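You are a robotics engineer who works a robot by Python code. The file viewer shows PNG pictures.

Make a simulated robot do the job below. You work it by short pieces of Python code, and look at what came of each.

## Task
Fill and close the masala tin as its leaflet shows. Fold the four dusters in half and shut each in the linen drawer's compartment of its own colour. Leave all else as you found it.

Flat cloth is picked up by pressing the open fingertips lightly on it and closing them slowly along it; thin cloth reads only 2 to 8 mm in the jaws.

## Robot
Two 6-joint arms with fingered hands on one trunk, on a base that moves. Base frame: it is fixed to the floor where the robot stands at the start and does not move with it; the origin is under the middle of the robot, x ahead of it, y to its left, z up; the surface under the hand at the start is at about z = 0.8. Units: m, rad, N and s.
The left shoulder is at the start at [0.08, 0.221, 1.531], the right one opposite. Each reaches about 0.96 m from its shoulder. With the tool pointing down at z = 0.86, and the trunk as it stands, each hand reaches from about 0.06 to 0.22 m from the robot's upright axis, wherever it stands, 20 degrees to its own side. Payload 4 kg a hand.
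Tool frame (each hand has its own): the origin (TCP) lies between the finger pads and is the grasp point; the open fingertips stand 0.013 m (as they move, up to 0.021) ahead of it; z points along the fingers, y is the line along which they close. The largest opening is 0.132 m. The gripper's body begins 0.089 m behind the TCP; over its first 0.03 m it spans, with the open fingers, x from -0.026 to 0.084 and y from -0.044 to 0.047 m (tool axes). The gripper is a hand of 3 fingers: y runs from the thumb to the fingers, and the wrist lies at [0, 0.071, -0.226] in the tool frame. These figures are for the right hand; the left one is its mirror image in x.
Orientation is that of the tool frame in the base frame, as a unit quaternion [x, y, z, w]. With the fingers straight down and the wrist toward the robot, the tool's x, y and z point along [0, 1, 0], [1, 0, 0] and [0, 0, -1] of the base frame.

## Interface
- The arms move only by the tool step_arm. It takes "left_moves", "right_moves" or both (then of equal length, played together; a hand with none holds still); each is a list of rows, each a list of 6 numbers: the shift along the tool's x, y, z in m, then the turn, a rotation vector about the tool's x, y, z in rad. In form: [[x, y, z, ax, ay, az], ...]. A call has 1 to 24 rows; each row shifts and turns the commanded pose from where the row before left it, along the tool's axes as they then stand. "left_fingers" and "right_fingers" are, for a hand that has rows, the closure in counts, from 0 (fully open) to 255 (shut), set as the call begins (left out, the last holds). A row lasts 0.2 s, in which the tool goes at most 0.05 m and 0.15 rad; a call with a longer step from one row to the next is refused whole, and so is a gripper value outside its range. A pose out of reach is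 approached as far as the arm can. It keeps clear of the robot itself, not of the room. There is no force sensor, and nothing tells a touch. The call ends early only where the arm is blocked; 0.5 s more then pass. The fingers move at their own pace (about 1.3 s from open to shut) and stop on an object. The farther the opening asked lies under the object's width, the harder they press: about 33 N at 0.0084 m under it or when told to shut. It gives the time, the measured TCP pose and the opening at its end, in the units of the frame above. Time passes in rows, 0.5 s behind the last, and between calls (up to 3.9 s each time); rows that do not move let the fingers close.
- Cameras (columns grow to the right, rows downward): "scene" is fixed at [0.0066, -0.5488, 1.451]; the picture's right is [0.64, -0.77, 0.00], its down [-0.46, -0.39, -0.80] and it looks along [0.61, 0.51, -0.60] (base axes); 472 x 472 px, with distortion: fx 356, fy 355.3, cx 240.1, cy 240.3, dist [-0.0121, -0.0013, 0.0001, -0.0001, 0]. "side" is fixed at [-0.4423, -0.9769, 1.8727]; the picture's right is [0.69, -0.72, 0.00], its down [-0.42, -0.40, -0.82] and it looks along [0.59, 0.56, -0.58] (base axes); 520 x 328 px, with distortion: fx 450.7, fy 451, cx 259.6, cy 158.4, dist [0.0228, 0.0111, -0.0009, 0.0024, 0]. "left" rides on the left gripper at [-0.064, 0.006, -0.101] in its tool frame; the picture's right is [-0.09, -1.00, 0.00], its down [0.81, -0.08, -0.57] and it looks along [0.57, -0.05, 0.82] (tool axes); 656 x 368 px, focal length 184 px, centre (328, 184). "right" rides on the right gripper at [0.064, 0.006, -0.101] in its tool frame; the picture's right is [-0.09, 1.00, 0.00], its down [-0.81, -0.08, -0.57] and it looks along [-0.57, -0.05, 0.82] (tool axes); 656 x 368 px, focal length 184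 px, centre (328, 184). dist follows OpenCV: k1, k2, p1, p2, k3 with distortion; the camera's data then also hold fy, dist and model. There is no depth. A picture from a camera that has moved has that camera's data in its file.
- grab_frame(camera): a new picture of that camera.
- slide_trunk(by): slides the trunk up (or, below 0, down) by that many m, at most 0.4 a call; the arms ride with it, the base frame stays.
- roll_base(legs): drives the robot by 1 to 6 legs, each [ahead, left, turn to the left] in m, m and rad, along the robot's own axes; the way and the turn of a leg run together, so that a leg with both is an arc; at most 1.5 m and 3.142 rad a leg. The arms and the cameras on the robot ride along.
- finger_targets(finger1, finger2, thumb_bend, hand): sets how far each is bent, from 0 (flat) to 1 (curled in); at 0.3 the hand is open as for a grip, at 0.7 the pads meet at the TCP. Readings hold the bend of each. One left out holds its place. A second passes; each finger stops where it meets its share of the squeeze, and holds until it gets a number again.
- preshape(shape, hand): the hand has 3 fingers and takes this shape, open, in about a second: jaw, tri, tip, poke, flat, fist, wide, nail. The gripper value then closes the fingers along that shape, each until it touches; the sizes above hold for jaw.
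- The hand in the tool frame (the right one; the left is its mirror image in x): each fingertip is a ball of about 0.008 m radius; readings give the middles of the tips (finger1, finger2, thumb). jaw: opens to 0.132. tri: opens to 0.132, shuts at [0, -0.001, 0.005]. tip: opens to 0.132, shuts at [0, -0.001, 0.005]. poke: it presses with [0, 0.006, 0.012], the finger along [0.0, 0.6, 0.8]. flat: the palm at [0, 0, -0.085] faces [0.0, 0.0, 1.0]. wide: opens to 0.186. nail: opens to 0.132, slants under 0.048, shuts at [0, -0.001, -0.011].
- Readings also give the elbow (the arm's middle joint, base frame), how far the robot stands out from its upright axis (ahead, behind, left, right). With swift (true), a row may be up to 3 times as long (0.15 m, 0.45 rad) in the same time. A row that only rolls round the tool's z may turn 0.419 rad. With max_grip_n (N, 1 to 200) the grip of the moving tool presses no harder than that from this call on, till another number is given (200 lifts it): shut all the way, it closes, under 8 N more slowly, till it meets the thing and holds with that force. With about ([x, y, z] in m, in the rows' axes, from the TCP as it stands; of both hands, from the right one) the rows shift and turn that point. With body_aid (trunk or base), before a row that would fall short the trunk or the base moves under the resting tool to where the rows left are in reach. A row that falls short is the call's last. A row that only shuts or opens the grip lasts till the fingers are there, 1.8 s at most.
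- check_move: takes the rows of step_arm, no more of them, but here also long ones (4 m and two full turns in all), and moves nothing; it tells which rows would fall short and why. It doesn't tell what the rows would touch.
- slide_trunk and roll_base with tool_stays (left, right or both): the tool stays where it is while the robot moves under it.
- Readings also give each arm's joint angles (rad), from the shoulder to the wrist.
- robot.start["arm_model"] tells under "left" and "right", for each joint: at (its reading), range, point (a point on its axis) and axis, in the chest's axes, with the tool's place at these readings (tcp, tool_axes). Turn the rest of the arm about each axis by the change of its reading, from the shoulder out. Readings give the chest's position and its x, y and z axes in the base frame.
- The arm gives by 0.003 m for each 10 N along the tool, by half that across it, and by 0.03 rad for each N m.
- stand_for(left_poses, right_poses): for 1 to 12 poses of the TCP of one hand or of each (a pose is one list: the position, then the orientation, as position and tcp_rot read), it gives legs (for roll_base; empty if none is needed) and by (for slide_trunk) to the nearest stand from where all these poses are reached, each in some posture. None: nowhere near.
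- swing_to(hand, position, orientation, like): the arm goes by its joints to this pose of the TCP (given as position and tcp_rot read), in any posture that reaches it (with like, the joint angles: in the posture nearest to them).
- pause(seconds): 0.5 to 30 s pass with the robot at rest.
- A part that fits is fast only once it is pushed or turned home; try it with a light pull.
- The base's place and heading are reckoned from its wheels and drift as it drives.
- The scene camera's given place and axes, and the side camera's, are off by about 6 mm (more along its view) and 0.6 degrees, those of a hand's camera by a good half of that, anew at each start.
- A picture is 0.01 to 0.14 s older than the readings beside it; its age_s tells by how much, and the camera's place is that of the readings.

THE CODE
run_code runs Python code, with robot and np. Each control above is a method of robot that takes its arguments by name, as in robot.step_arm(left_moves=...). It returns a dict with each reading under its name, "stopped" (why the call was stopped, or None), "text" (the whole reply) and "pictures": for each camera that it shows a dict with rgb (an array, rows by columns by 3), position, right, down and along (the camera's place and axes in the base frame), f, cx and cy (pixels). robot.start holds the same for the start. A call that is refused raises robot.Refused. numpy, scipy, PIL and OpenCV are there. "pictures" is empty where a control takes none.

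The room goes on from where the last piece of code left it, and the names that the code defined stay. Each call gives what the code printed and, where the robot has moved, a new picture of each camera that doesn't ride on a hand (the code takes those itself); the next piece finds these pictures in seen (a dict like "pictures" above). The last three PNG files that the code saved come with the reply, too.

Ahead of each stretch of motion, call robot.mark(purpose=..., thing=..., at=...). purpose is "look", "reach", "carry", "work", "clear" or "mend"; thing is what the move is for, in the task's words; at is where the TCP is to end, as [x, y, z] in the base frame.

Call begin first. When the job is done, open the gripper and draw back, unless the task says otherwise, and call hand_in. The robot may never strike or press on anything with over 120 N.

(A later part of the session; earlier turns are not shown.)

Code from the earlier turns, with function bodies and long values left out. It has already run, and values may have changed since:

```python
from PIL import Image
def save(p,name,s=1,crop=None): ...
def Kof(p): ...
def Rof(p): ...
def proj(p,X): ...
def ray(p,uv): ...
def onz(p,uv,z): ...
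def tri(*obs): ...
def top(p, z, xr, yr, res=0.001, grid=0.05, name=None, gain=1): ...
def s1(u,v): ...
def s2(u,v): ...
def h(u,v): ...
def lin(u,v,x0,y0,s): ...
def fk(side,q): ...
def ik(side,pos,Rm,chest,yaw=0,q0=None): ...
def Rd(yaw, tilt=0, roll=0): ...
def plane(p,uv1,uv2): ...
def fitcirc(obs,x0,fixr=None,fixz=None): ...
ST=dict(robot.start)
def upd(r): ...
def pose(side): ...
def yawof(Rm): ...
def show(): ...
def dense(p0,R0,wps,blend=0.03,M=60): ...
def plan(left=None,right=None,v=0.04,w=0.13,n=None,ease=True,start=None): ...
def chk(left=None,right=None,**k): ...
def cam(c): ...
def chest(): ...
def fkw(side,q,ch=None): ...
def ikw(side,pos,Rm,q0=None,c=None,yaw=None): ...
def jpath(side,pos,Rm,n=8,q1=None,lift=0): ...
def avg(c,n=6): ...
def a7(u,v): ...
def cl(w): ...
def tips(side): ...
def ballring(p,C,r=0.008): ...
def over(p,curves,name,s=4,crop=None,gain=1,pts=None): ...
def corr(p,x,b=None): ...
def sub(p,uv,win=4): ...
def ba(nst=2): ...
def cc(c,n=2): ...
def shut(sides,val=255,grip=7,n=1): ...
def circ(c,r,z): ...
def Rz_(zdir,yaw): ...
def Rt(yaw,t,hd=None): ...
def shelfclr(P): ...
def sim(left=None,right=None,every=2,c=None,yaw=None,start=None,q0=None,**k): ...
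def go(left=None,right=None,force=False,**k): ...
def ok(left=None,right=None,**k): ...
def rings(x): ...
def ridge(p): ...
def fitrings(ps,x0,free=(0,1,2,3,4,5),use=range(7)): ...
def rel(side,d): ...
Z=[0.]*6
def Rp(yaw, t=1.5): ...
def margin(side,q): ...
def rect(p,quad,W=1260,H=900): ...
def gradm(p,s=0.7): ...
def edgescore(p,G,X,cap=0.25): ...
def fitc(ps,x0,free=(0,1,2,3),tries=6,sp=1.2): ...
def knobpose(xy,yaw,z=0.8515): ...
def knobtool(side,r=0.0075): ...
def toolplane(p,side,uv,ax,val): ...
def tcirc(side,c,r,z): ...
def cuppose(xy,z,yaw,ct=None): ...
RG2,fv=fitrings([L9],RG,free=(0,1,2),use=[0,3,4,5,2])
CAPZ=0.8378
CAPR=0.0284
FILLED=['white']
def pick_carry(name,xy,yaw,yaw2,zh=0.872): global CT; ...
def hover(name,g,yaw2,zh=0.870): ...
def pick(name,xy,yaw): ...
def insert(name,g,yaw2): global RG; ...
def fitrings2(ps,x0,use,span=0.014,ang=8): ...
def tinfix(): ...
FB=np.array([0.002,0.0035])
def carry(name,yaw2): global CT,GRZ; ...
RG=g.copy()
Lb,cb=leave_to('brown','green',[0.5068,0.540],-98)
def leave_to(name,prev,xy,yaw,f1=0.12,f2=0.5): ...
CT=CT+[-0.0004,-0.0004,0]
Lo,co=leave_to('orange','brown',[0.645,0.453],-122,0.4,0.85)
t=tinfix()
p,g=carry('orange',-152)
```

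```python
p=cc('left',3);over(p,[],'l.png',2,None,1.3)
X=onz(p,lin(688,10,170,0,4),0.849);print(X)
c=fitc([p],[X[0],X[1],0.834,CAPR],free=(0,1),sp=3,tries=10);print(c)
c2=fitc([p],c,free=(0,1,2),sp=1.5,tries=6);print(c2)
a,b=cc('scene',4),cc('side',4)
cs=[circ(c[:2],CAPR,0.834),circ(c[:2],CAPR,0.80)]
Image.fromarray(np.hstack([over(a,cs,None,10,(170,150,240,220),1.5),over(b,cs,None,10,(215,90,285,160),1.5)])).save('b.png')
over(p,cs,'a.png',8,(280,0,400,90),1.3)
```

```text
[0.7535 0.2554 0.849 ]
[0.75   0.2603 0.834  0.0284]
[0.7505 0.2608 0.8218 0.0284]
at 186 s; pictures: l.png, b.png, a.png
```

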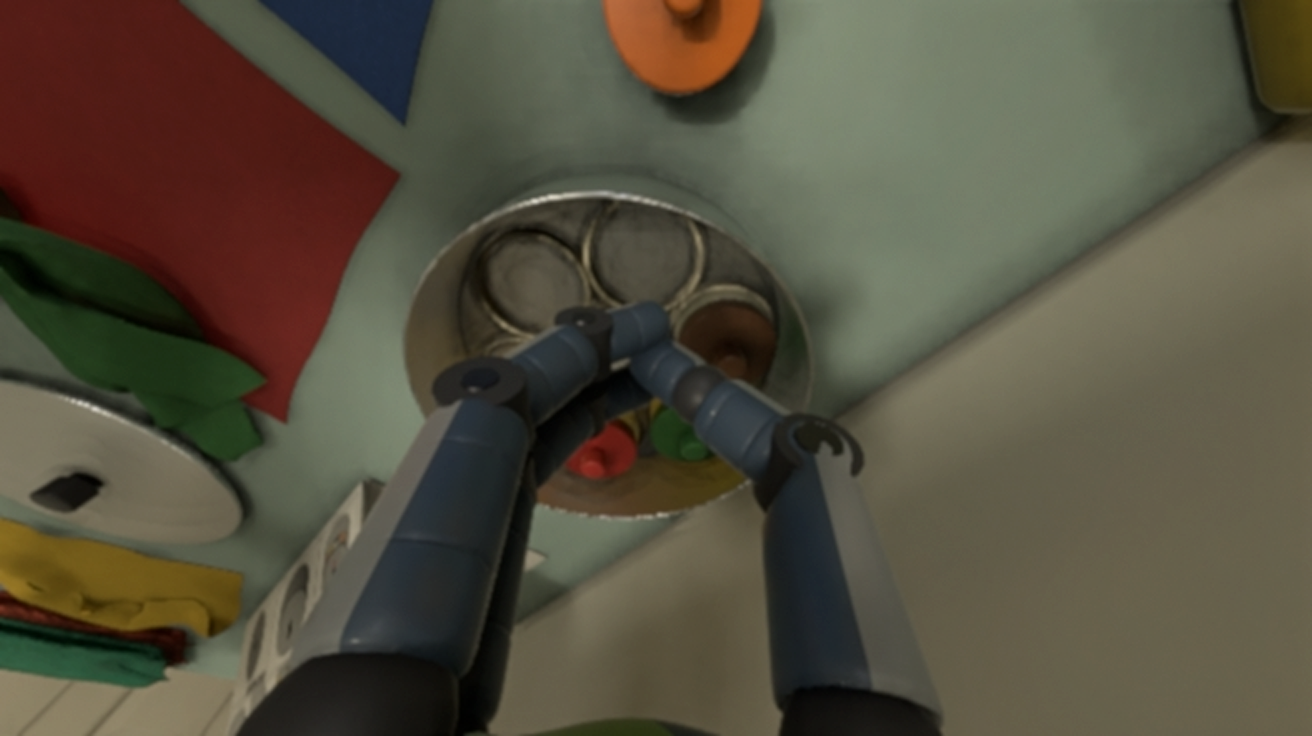

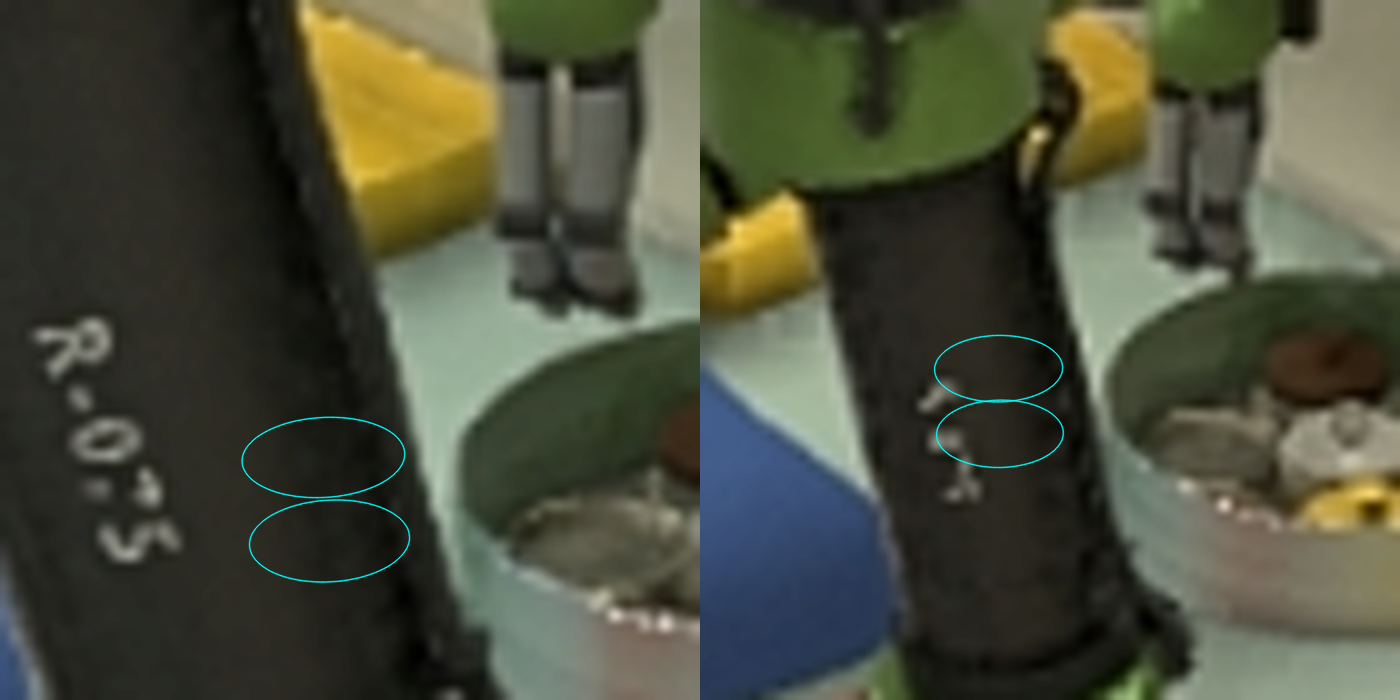

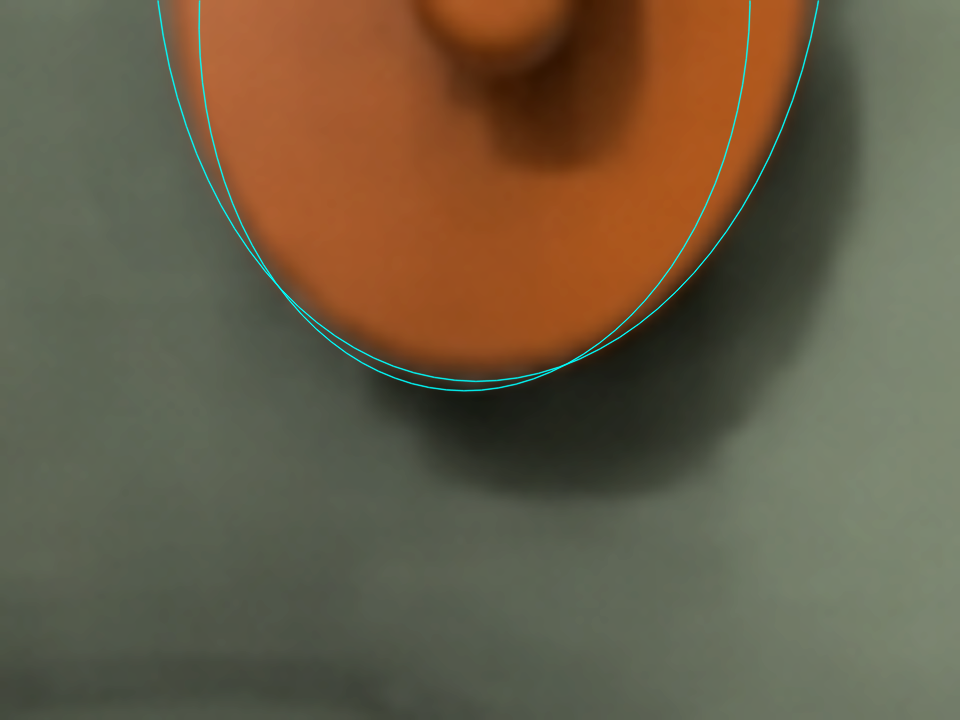

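```python
robot.mark(purpose='mend',thing='orange cup',at=[0.752,0.262,0.848])
tp,tR=knobpose([0.750,0.260],-150,0.873)
go(left=[([0.765,0.235,0.91],tR),(tp,tR)],lf=cl(0.036),v=0.03)
p=cc('left',3);c=fitc([p],[0.750,0.260,0.834,CAPR],free=(0,1),sp=2,tries=10);print(c,fitc([p],c,free=(0,1,2)))
over(p,[circ(c[:2],CAPR,0.834),circ(c[:2],0.007,0.849)],'a.png',5,(220,60,440,250),1.3)
```

```text
left 6 rows; at [0.7507 0.262  0.8748] err mm [-1.7  0.6  1.8] deg 0.3 w 0.037
[0.7485 0.2644 0.834  0.0284] [0.7493 0.2634 0.8314 0.0284]
at 188 s; pictures: scene, side, a.png
```

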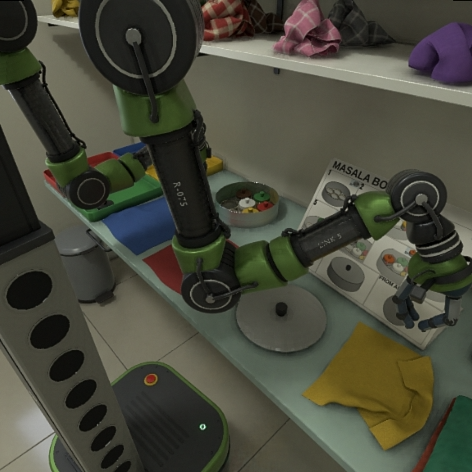

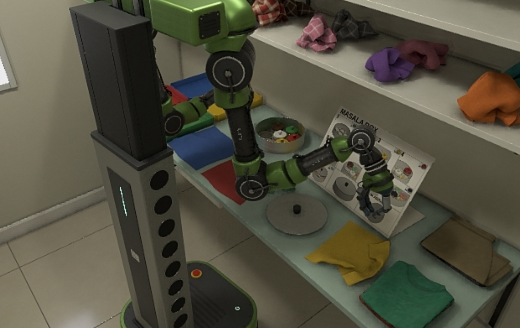

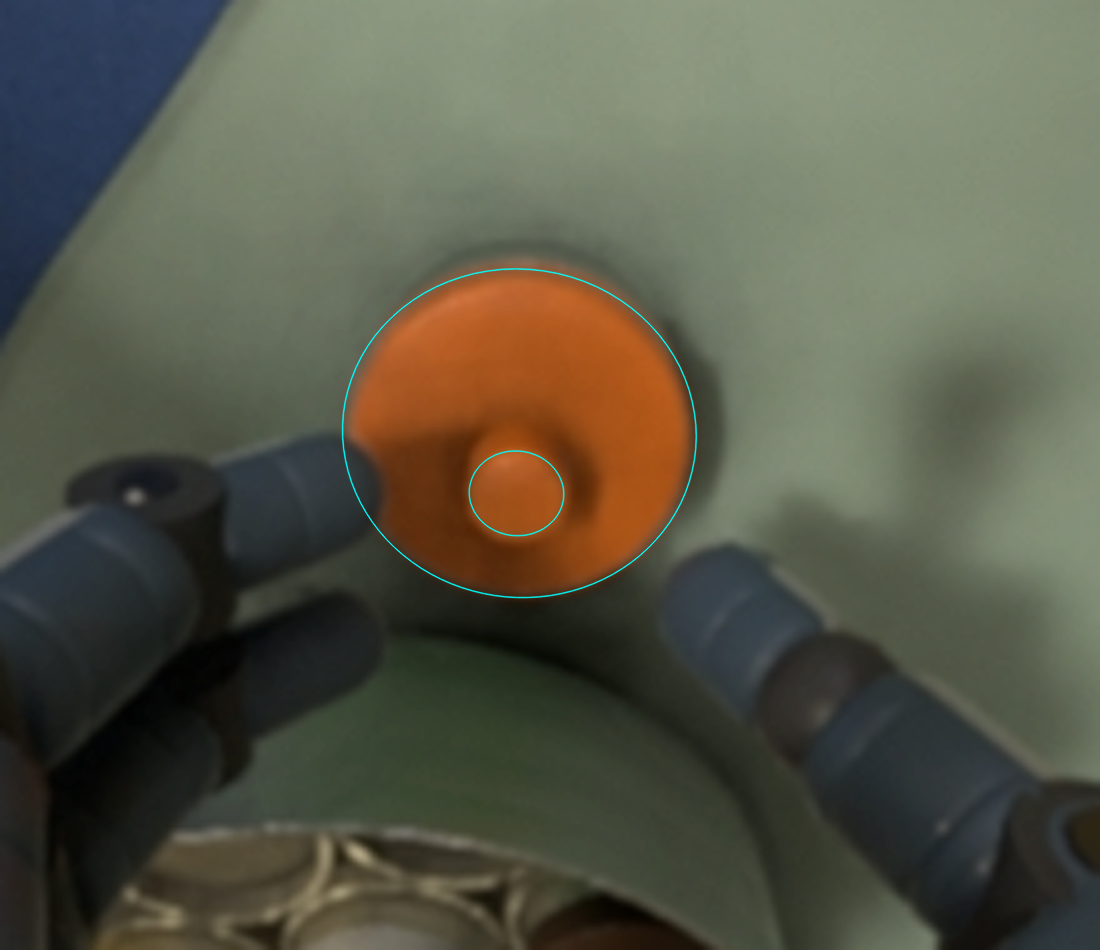

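```python
def centre(xy,yaw,z,capz):
    tp,tR=knobpose(xy,yaw,z);go(left=[(tp,tR)],n=3)
    p=cc('left',3);c=fitc([p],[xy[0],xy[1],capz,CAPR],free=(0,1),sp=1.2,tries=8)
    P_,Rm=pose('left');k=fitc([p],[c[0],c[1],capz+0.0155,0.0072],free=(0,1),sp=0.8,tries=6)
    print('cap in tool',Rm.T@(c[:3]-P_),'knob in tool',Rm.T@(k[:3]-P_))
    over(p,[circ(c[:2],CAPR,capz),circ(k[:2],0.0072,k[2])],'a.png',6,(240,90,420,250),1.3)
    return Rm.T@(c[:3]-P_),Rm.T@(k[:3]-P_)
ct,kt=centre([0.749,0.2637],-150,0.848,0.834)
```

```text
left 3 rows; at [0.7509 0.2661 0.8484] err mm [-0.5  1.   0.4] deg 0.3 w 0.037
cap in tool [-0.0004  0.0041  0.0144] knob in tool [ 0.      0.0032 -0.0011]
at 189 s; pictures: scene, side, a.png
```

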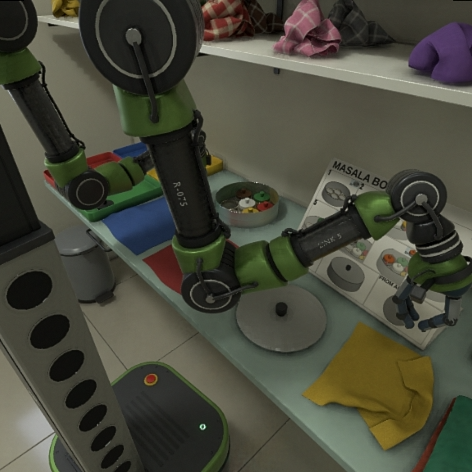

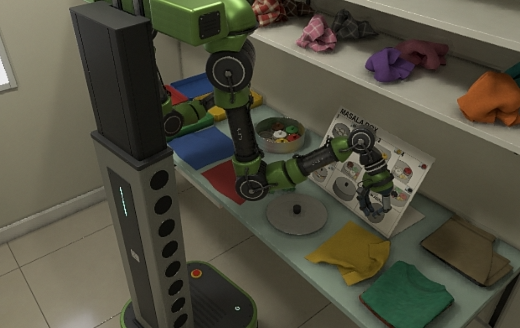

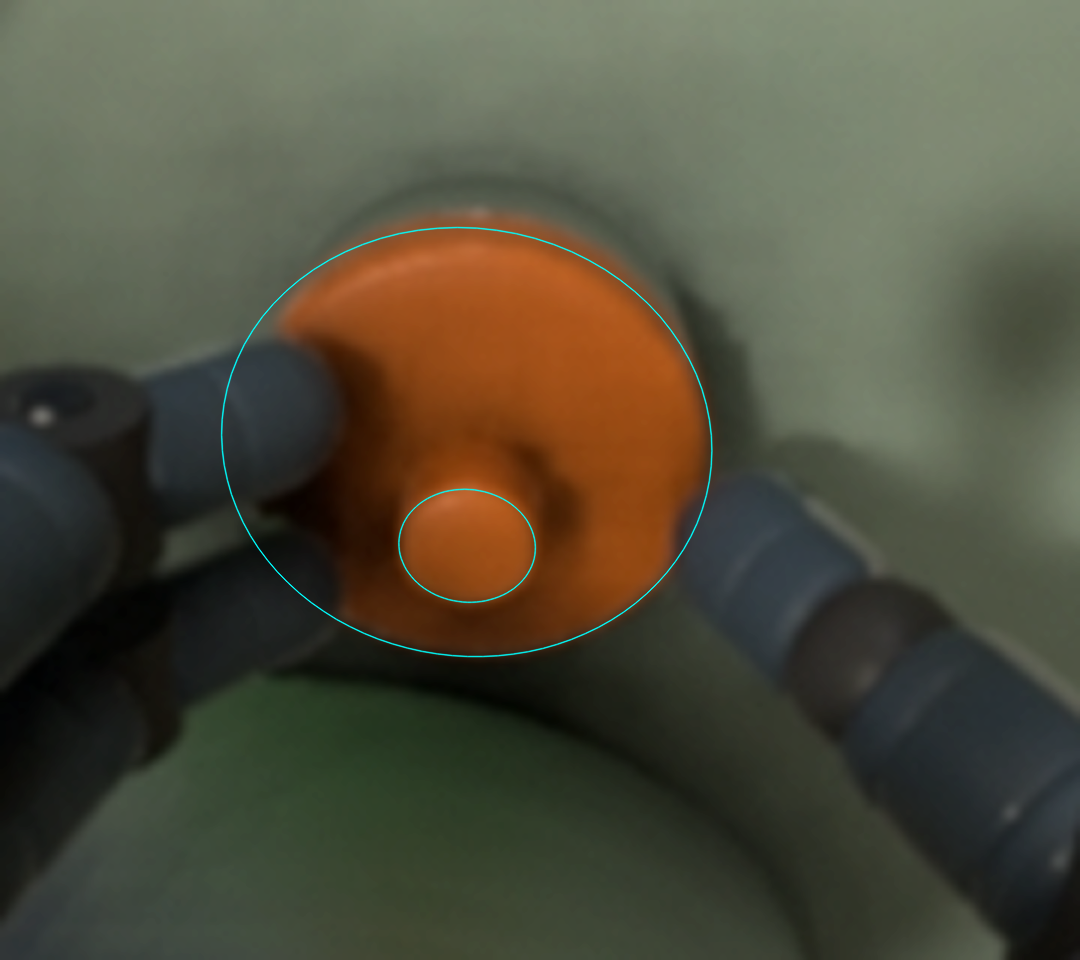

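```python
upd(robot.step_arm(left_moves=[rel('left',[0,0,-0.001]),Z,Z,Z],left_fingers=254,max_grip_n=15));print(ST['left_fingertips'],knobtool('left'),ST['left_width'],pose('left')[0])
p=cc('left',1);over(p,[],'a.png',6,(240,90,420,250),1.5)
```

```text
[[-0.0114, 0.0091, 0.0062], [0.0114, 0.013, 0.0051], [-0.0004, -0.0135, 0.0042]] (array([0.0016, 0.0015]), np.float64(0.015107529792300399)) 0.0075 [0.7516 0.2656 0.8466]
at 190 s; pictures: scene, side, a.png
```

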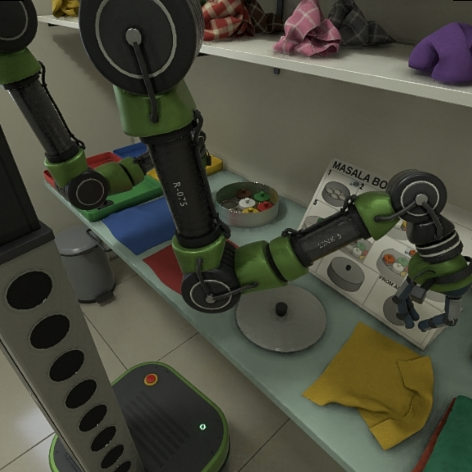

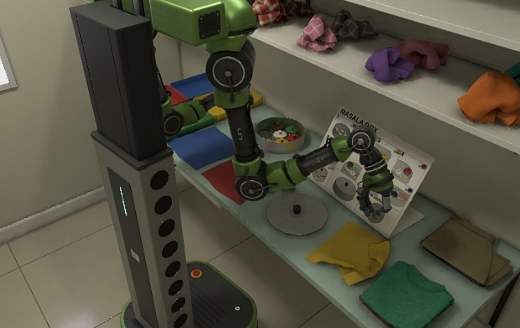

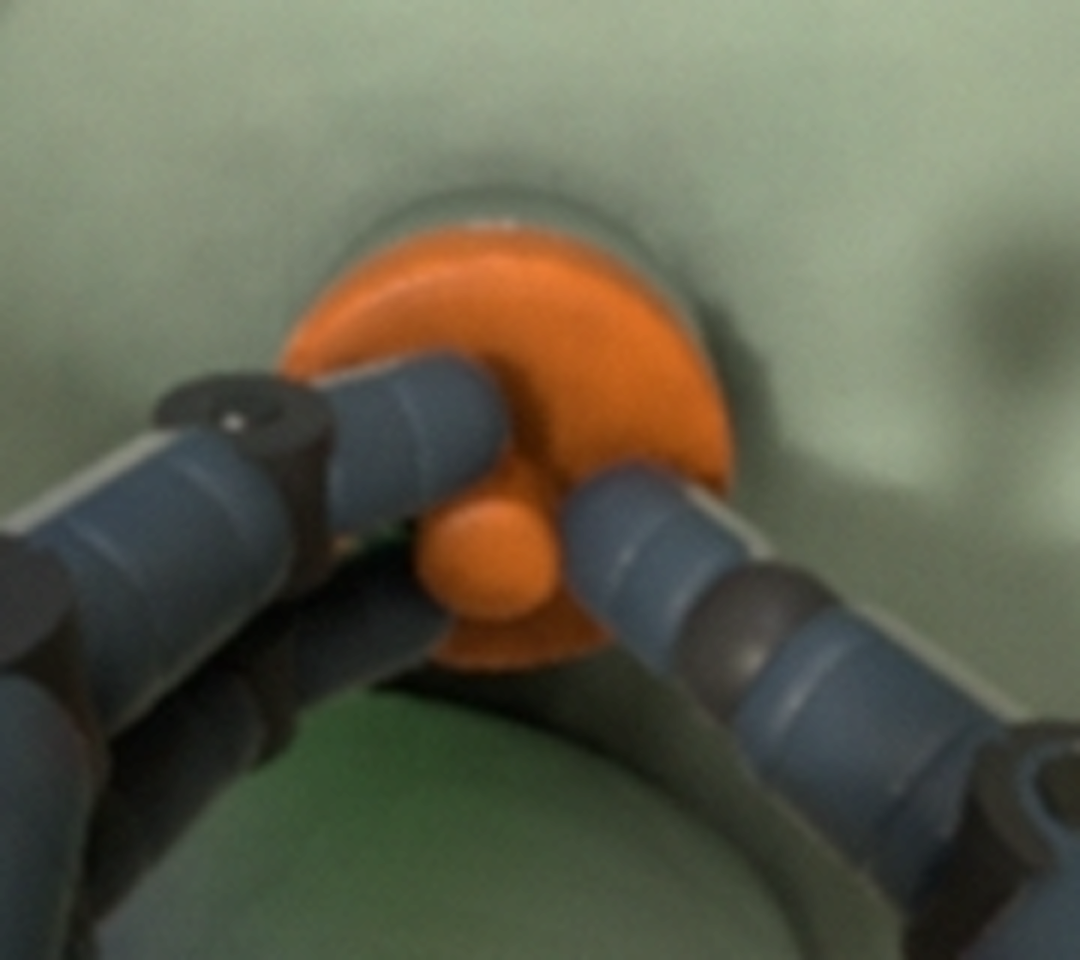

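```python
p0,tR=pose('left');GRZ=p0[2]+0.0035
c,r=knobtool('left');CT=np.r_[c,0];gp,gR=cuppose(rings(RG)[3],0.851,-152)
robot.mark(purpose='carry',thing='orange cup',at=gp.tolist())
go(left=[(p0+[0,0,0.02],None)],n=2,quiet=True);print(ST['left_fingertips'],knobtool('left'))
assert ST['left_fingertips'][0][1]-ST['left_fingertips'][2][1]>0.012
go(left=[(p0+[0.003,-0.006,0.078],None),((p0+gp)/2+[0,0,0.08],gR),(gp+[0,0,0.07],gR),(gp+[0,0,0.055],gR)],v=0.03,quiet=True)
c,r=knobtool('left');print(c,r,ST['left_fingertips']);CT=np.r_[c,0]
p=cc('left',2);g,fv=fitrings([p],RG,free=(0,1),use=[3,4]);print(g,fv)
over(p,[tcirc('left',CT,0.0275,GRZ-0.804),tcirc('left',CT,CAPR,GRZ-CAPZ)]+[circ(c,g[4],g[5]) for c in rings(g)],'a.png',5,(200,50,450,260),1.5)
```

```text
[[-0.0125, 0.0007, 0.0034], [0.0114, 0.013, 0.0051], [0.0, -0.0095, 0.002]] (array([0.0008, 0.0042]), np.float64(0.013757768856125834))
Traceback (most recent call last):
  File "code73", line 6, in <module>
    assert ST['left_fingertips'][0][1]-ST['left_fingertips'][2][1]>0.012
           ^^^^^^^^^^^^^^^^^^^^^^^^^^^^^^^^^^^^^^^^^^^^^^^^^^^^^^^^^^^^^
AssertionError
at 191 s; pictures: scene, side
```

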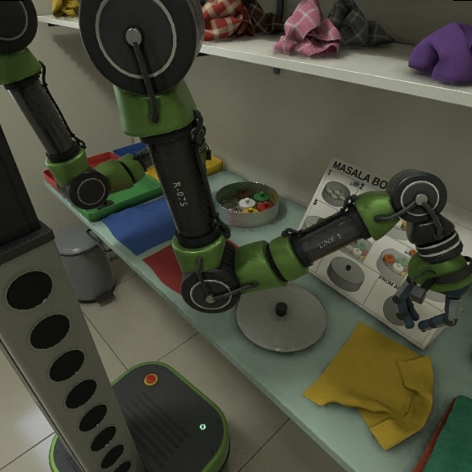

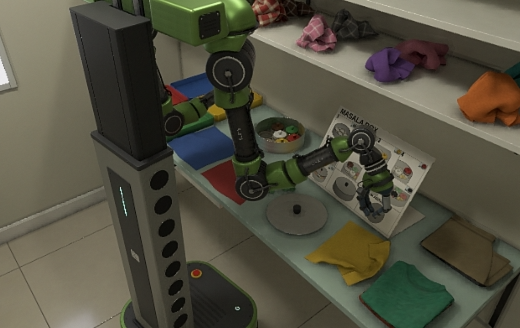

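```python
p=cc('left',1);over(p,[],'a.png',6,(240,90,420,250),1.5)
upd(robot.pause(seconds=0.5));print(ST['left_fingertips'],knobtool('left'),ST['left_width'])
p=cc('left',1);over(p,[tcirc('left',CT,0.0275,GRZ-0.804),tcirc('left',CT,CAPR,GRZ-CAPZ)],'b.png',6,(240,90,420,250),1.5)
```

```text
[[-0.0119, 0.0022, 0.0031], [0.0114, 0.013, 0.0051], [0.0, -0.0095, 0.002]] (array([0.0015, 0.0039]), np.float64(0.013474572133208957)) 0.0064
at 192 s; pictures: scene, side, a.png, b.png
```

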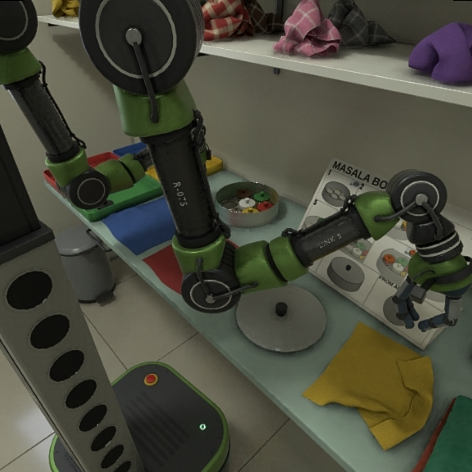

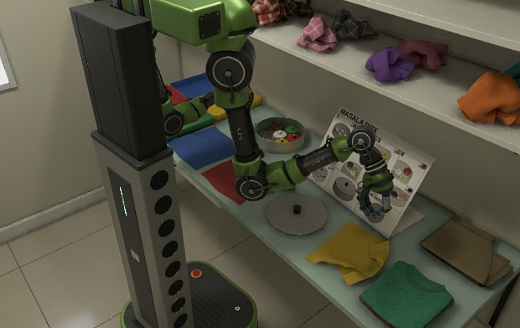

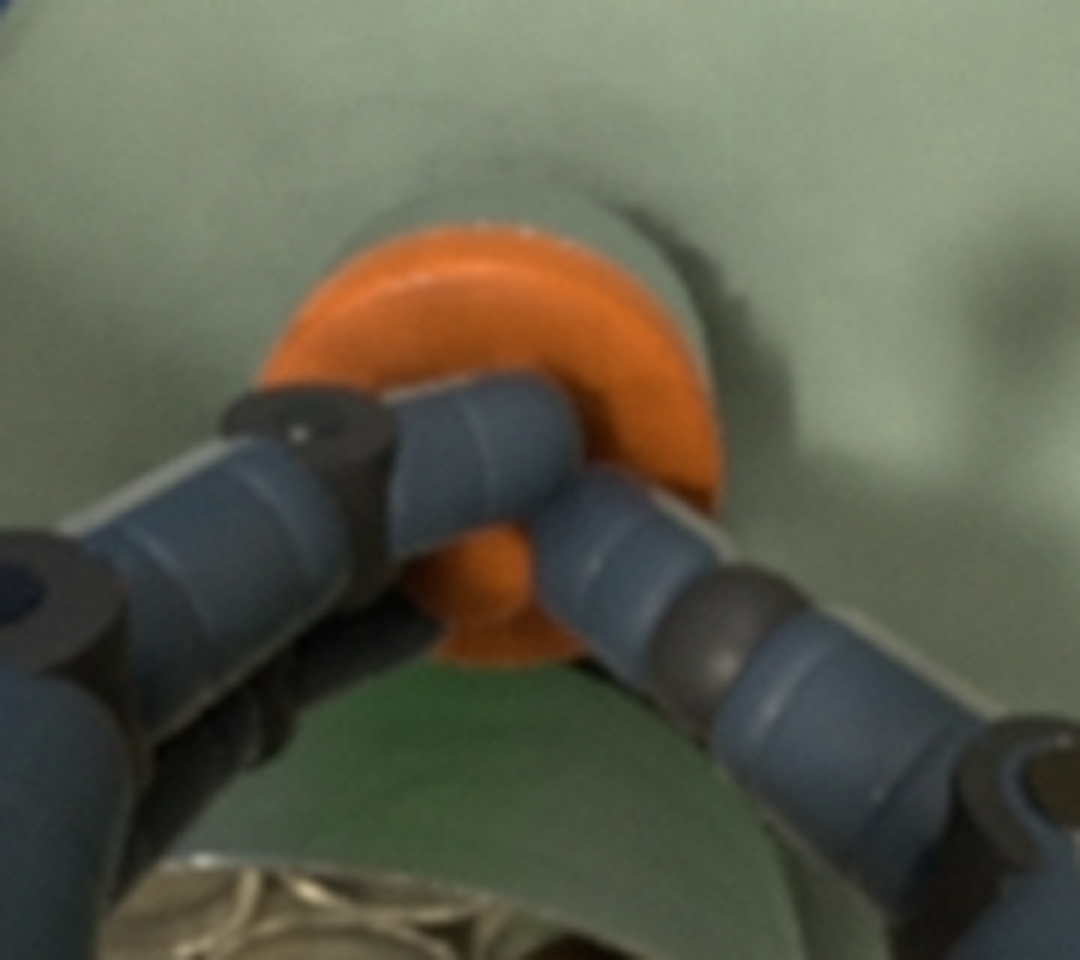

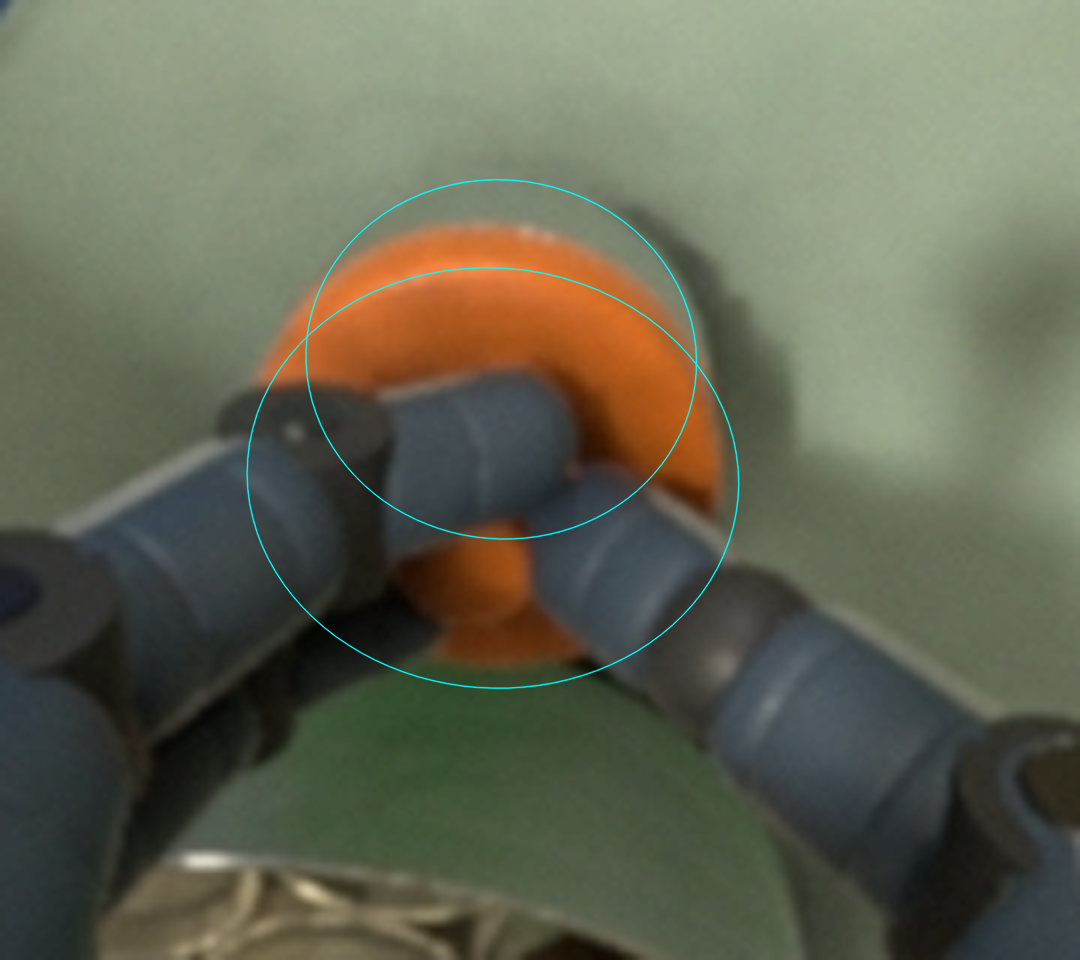

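```python
CT=np.array([0.0016,0.001,0]);gp,gR=cuppose(rings(RG)[3],0.851,-152)
go(left=[(p0+[0.003,-0.006,0.078],None),((p0+gp)/2+[0,0,0.08],gR),(gp+[0,0,0.07],gR),(gp+[0,0,0.05],gR)],v=0.03,quiet=True)
print(knobtool('left'),ST['left_fingertips'])
p=cc('left',2);g,fv=fitrings([p],RG,free=(0,1),use=[3,4]);print(g,fv)
over(p,[tcirc('left',CT,0.0275,GRZ-0.804),tcirc('left',CT,CAPR,GRZ-CAPZ)]+[circ(c,g[4],g[5]) for c in rings(g)],'a.png',5,(200,50,450,260),1.5)
```

```text
(array([0.0008, 0.0041]), np.float64(0.013635150982450982)) [[-0.0127, 0.002, 0.004], [0.0121, 0.0117, 0.005], [0.0, -0.0095, 0.002]]
[ 0.8125  0.1073 -0.1889  0.0655  0.0313  0.8145] -2.750367692357797
at 194 s; pictures: scene, side, a.png
```

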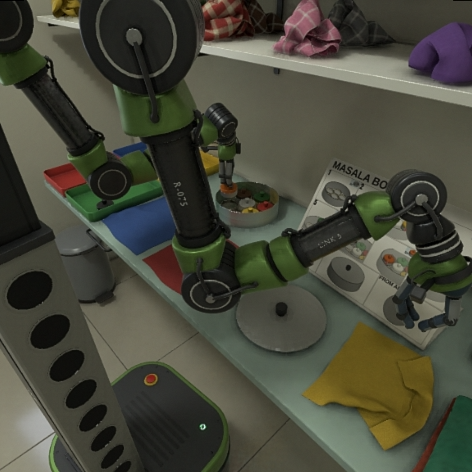

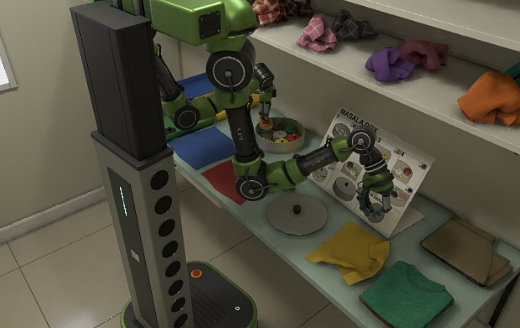

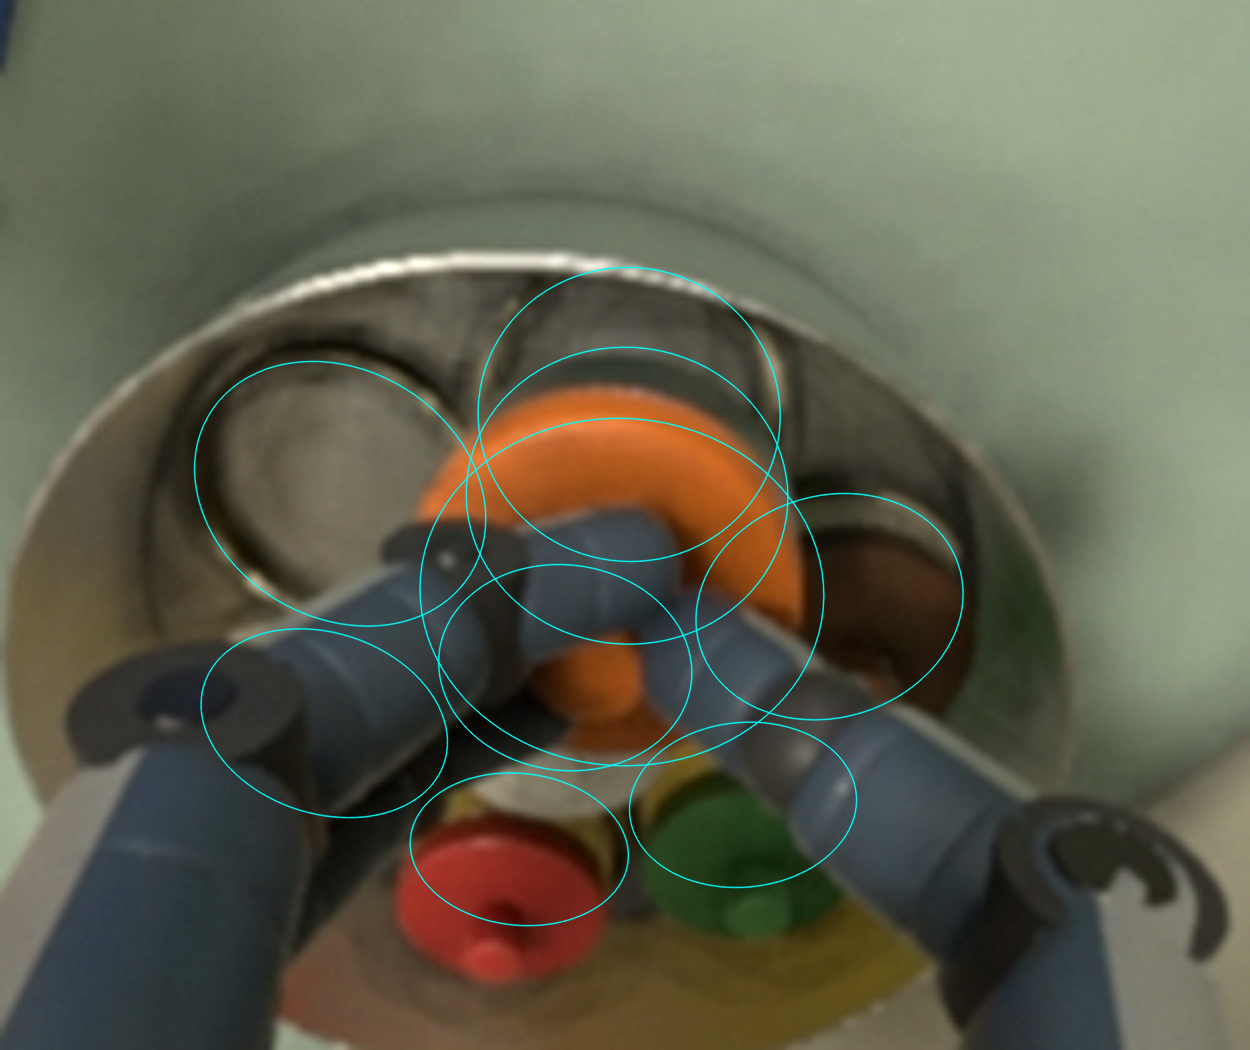

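```python
CT=np.array([0.0016,0.0018,0])
insert('orange',g,-152)
Lk,ck=leave_to('black','orange',[0.4986,0.4705],-105,0.12,0.5)
t=tinfix();print(t-FB,RG)
```

```text
rings [0.8168 0.1049] -1.6991572970704307 cup-ring mm [-3.8722  2.0704] z 0.8659
Traceback (most recent call last):
  File "code76", line 3, in <module>
    insert('orange',g,-152)
    ~~~~~~^^^^^^^^^^^^^^^^^
  File "code59", line 9, in insert
    over(p,[tcirc('left',CT,0.0275,H)]+[circ(c,g2[4],g2[5]) for c in rings(g2)],'b.png',6,(230,50,430,240),1.6);raise RuntimeError('check')
                                                                                                                ^^^^^^^^^^^^^^^^^^^^^^^^^^^
RuntimeError: check
at 195 s; pictures: scene, side, b.png
```

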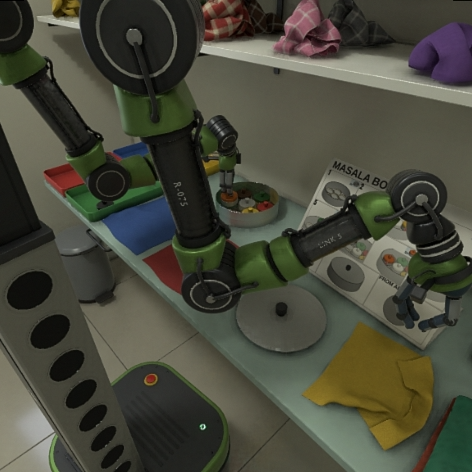

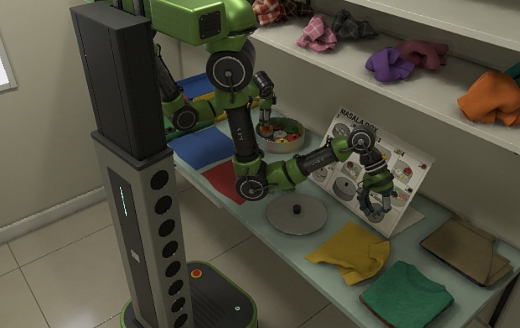

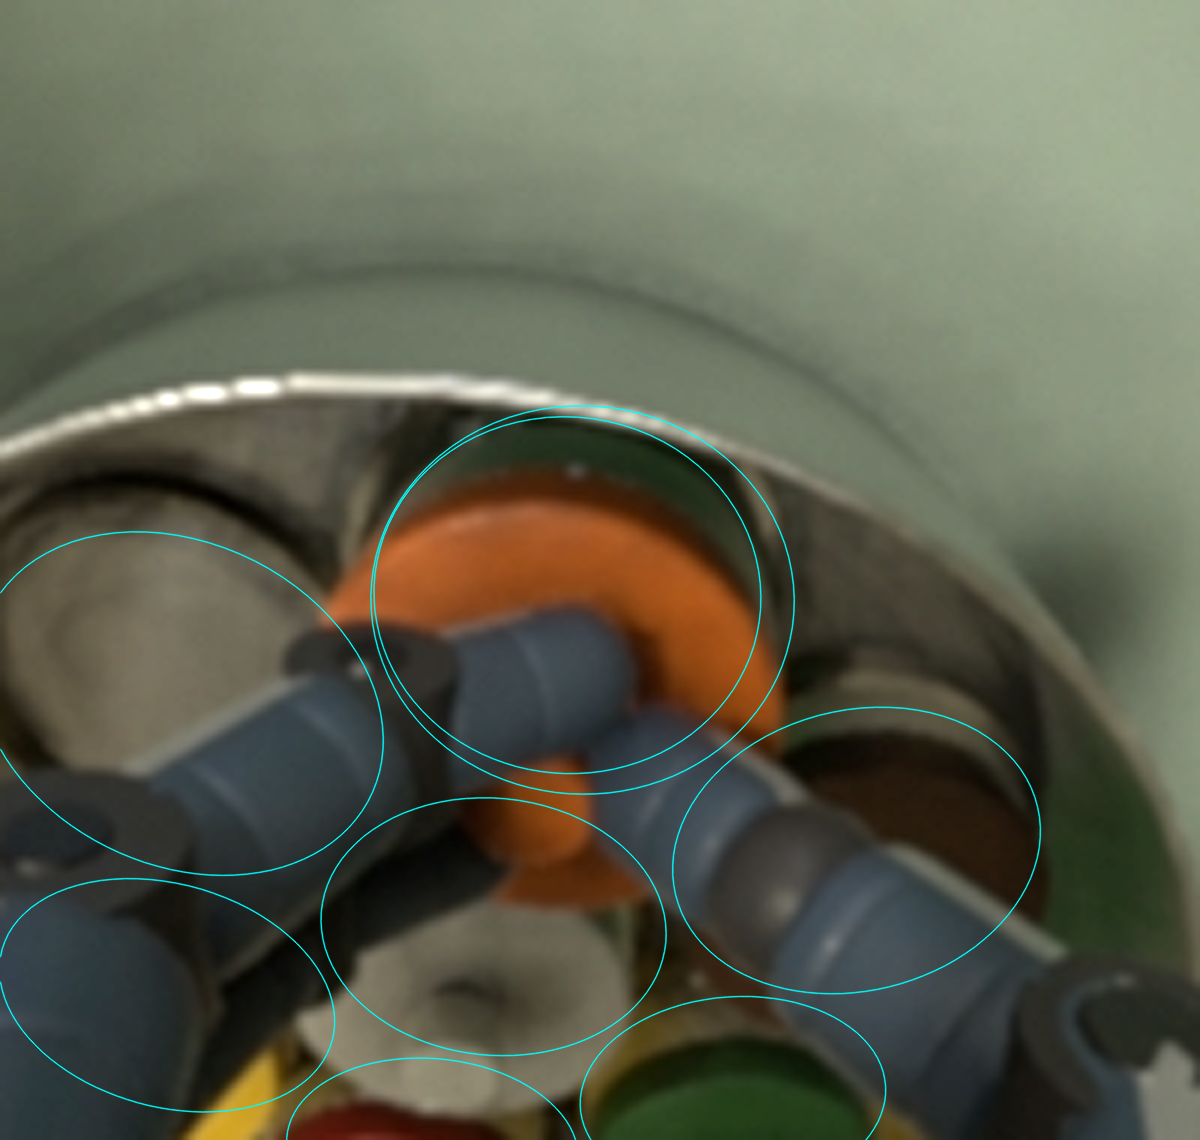

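```python
P_,Rm=pose('left');e=(P_+Rm@(CT+[0,0,GRZ-0.804]))[:2]-rings(g)[3];print(e)
go(left=[(np.r_[P_[:2]-e,GRZ-0.0025],None)],n=4);print(GRZ,ST['left_fingertips'])
p=cc('left',2);over(p,[circ(c,g[4],g[5]) for c in rings(g)],'b.png',5,(200,40,460,250),1.6)
assert pose('left')[0][2]<GRZ+0.003
FILLED.append('orange')
Lk,ck=leave_to('black','orange',[0.4986,0.4705],-105,0.12,0.5)
t=tinfix();print(t-FB,RG)
```

```text
[ 0.0004 -0.0003]
left 4 rows; at [0.7922 0.1713 0.8501] err mm [ 0.6 -0.1  2.5] deg 0.1 w 0.0064
0.8501 [[-0.0127, 0.002, 0.004], [0.0121, 0.0117, 0.005], [0.0, -0.0095, 0.002]]
left 11 rows; at [0.498  0.4754 0.88  ] err mm [-1.3  2.2  2. ] deg 0.4 w 0.0367
black cap [0.4959 0.4693 0.8378 0.0284]
rim from fixed [0.8153 0.111  0.858  0.104 ]
[0.8133 0.1075] [ 0.8133  0.1066 -0.1889  0.0655  0.0313  0.8145]
at 201 s; pictures: scene, side, b.png, a.png, s.png
```

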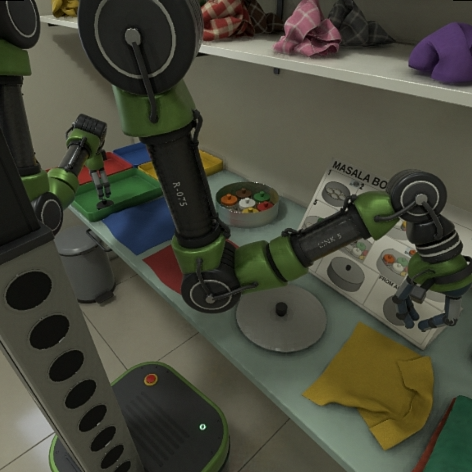

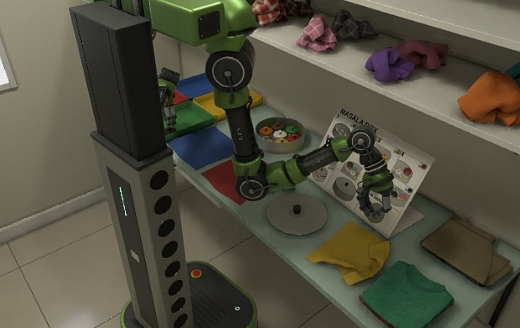

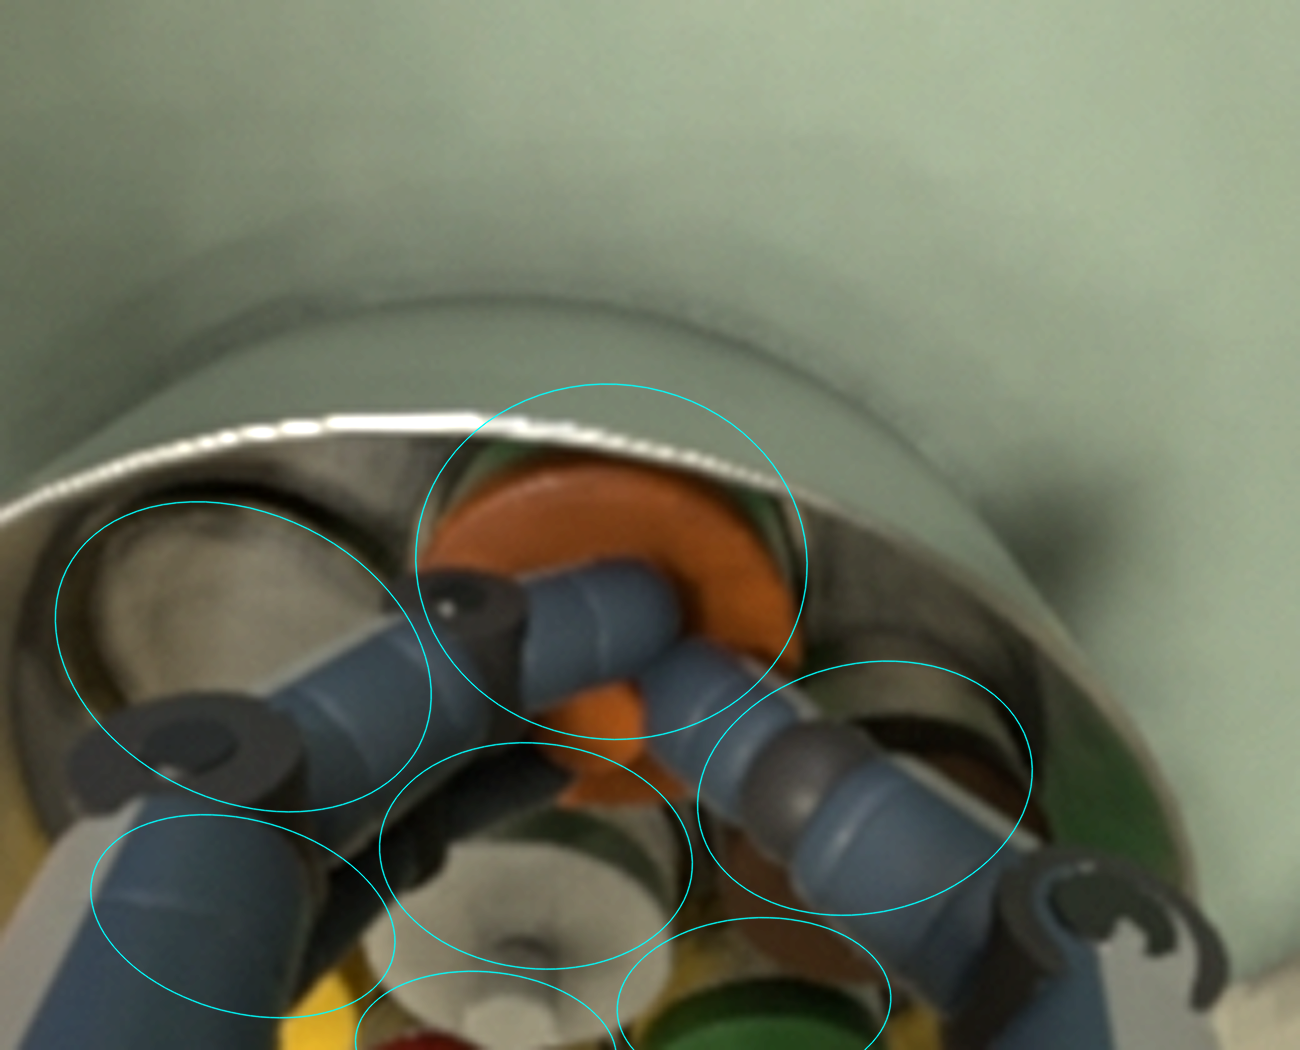

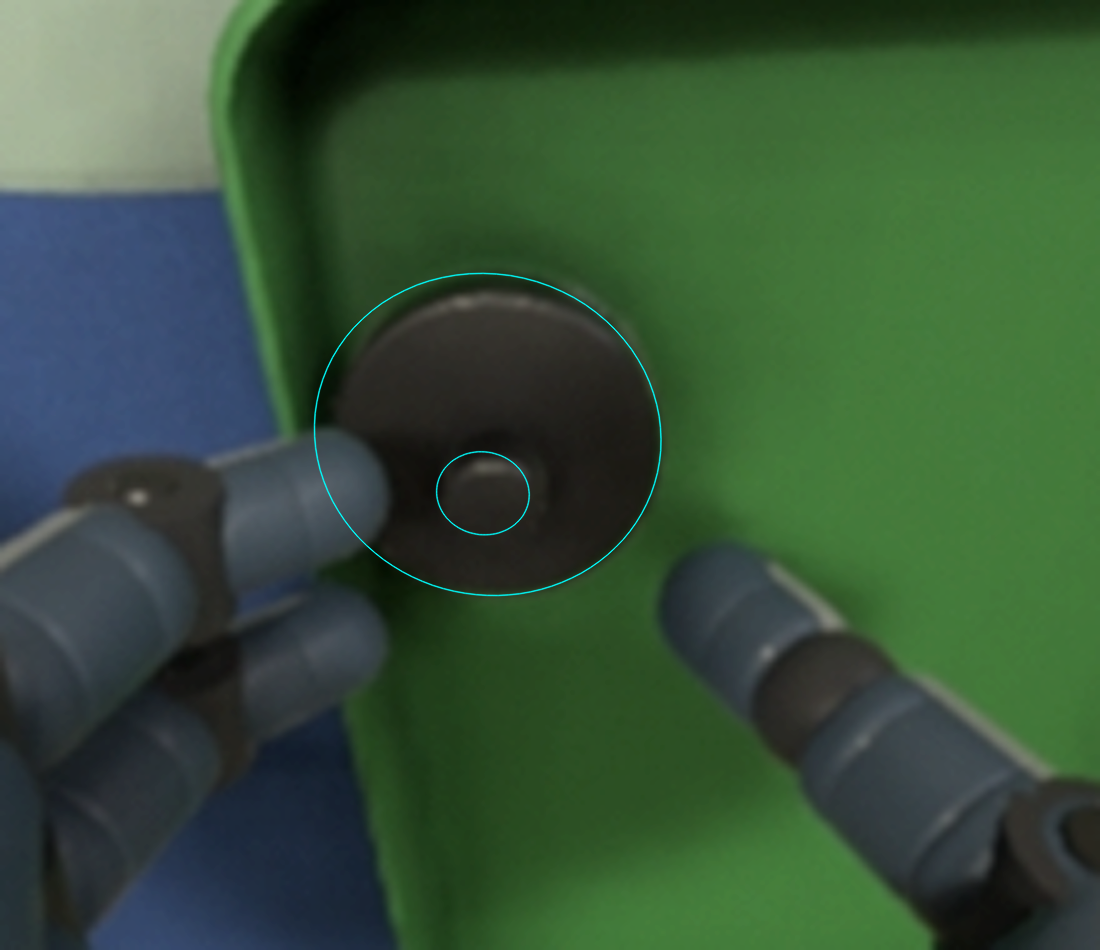

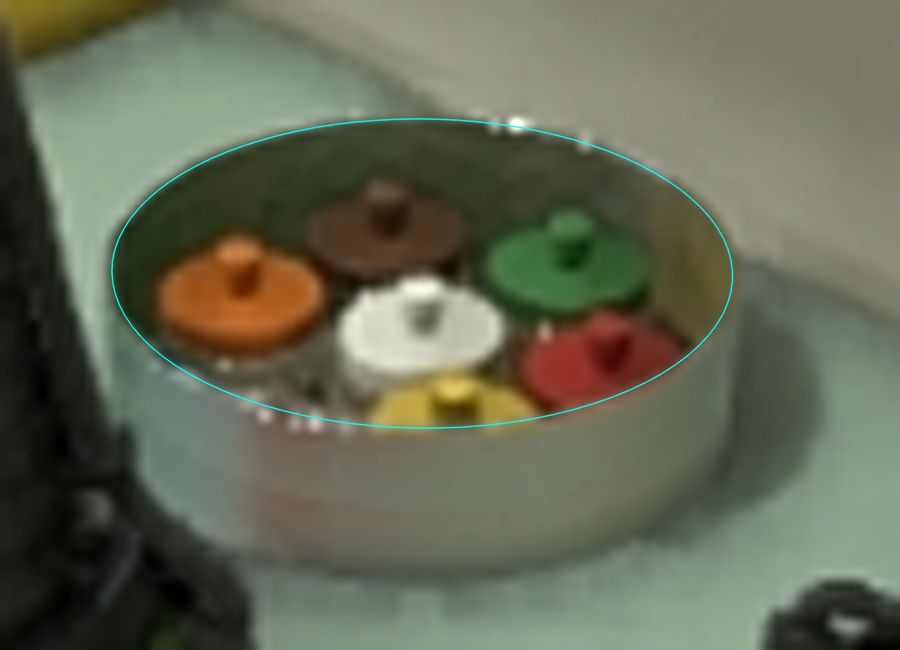

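```python
ct,kt=centre([0.4985,0.4703],-105,0.8512,CAPZ)
p=cc('left',3);P_,Rm=pose('left');over(p,[tcirc('left',[-0.0005,0.003],0.0072,P_[2]-0.8533)],'a.png',7,(250,110,400,240),2.6)
```

```text
left 3 rows; at [0.5002 0.472  0.8509] err mm [ 1.  -1.  -0.3] deg 0.3 w 0.0367
cap in tool [-0.0044  0.0028  0.0131] knob in tool [-0.0031  0.001  -0.0024]
at 203 s; pictures: scene, side, a.png
```

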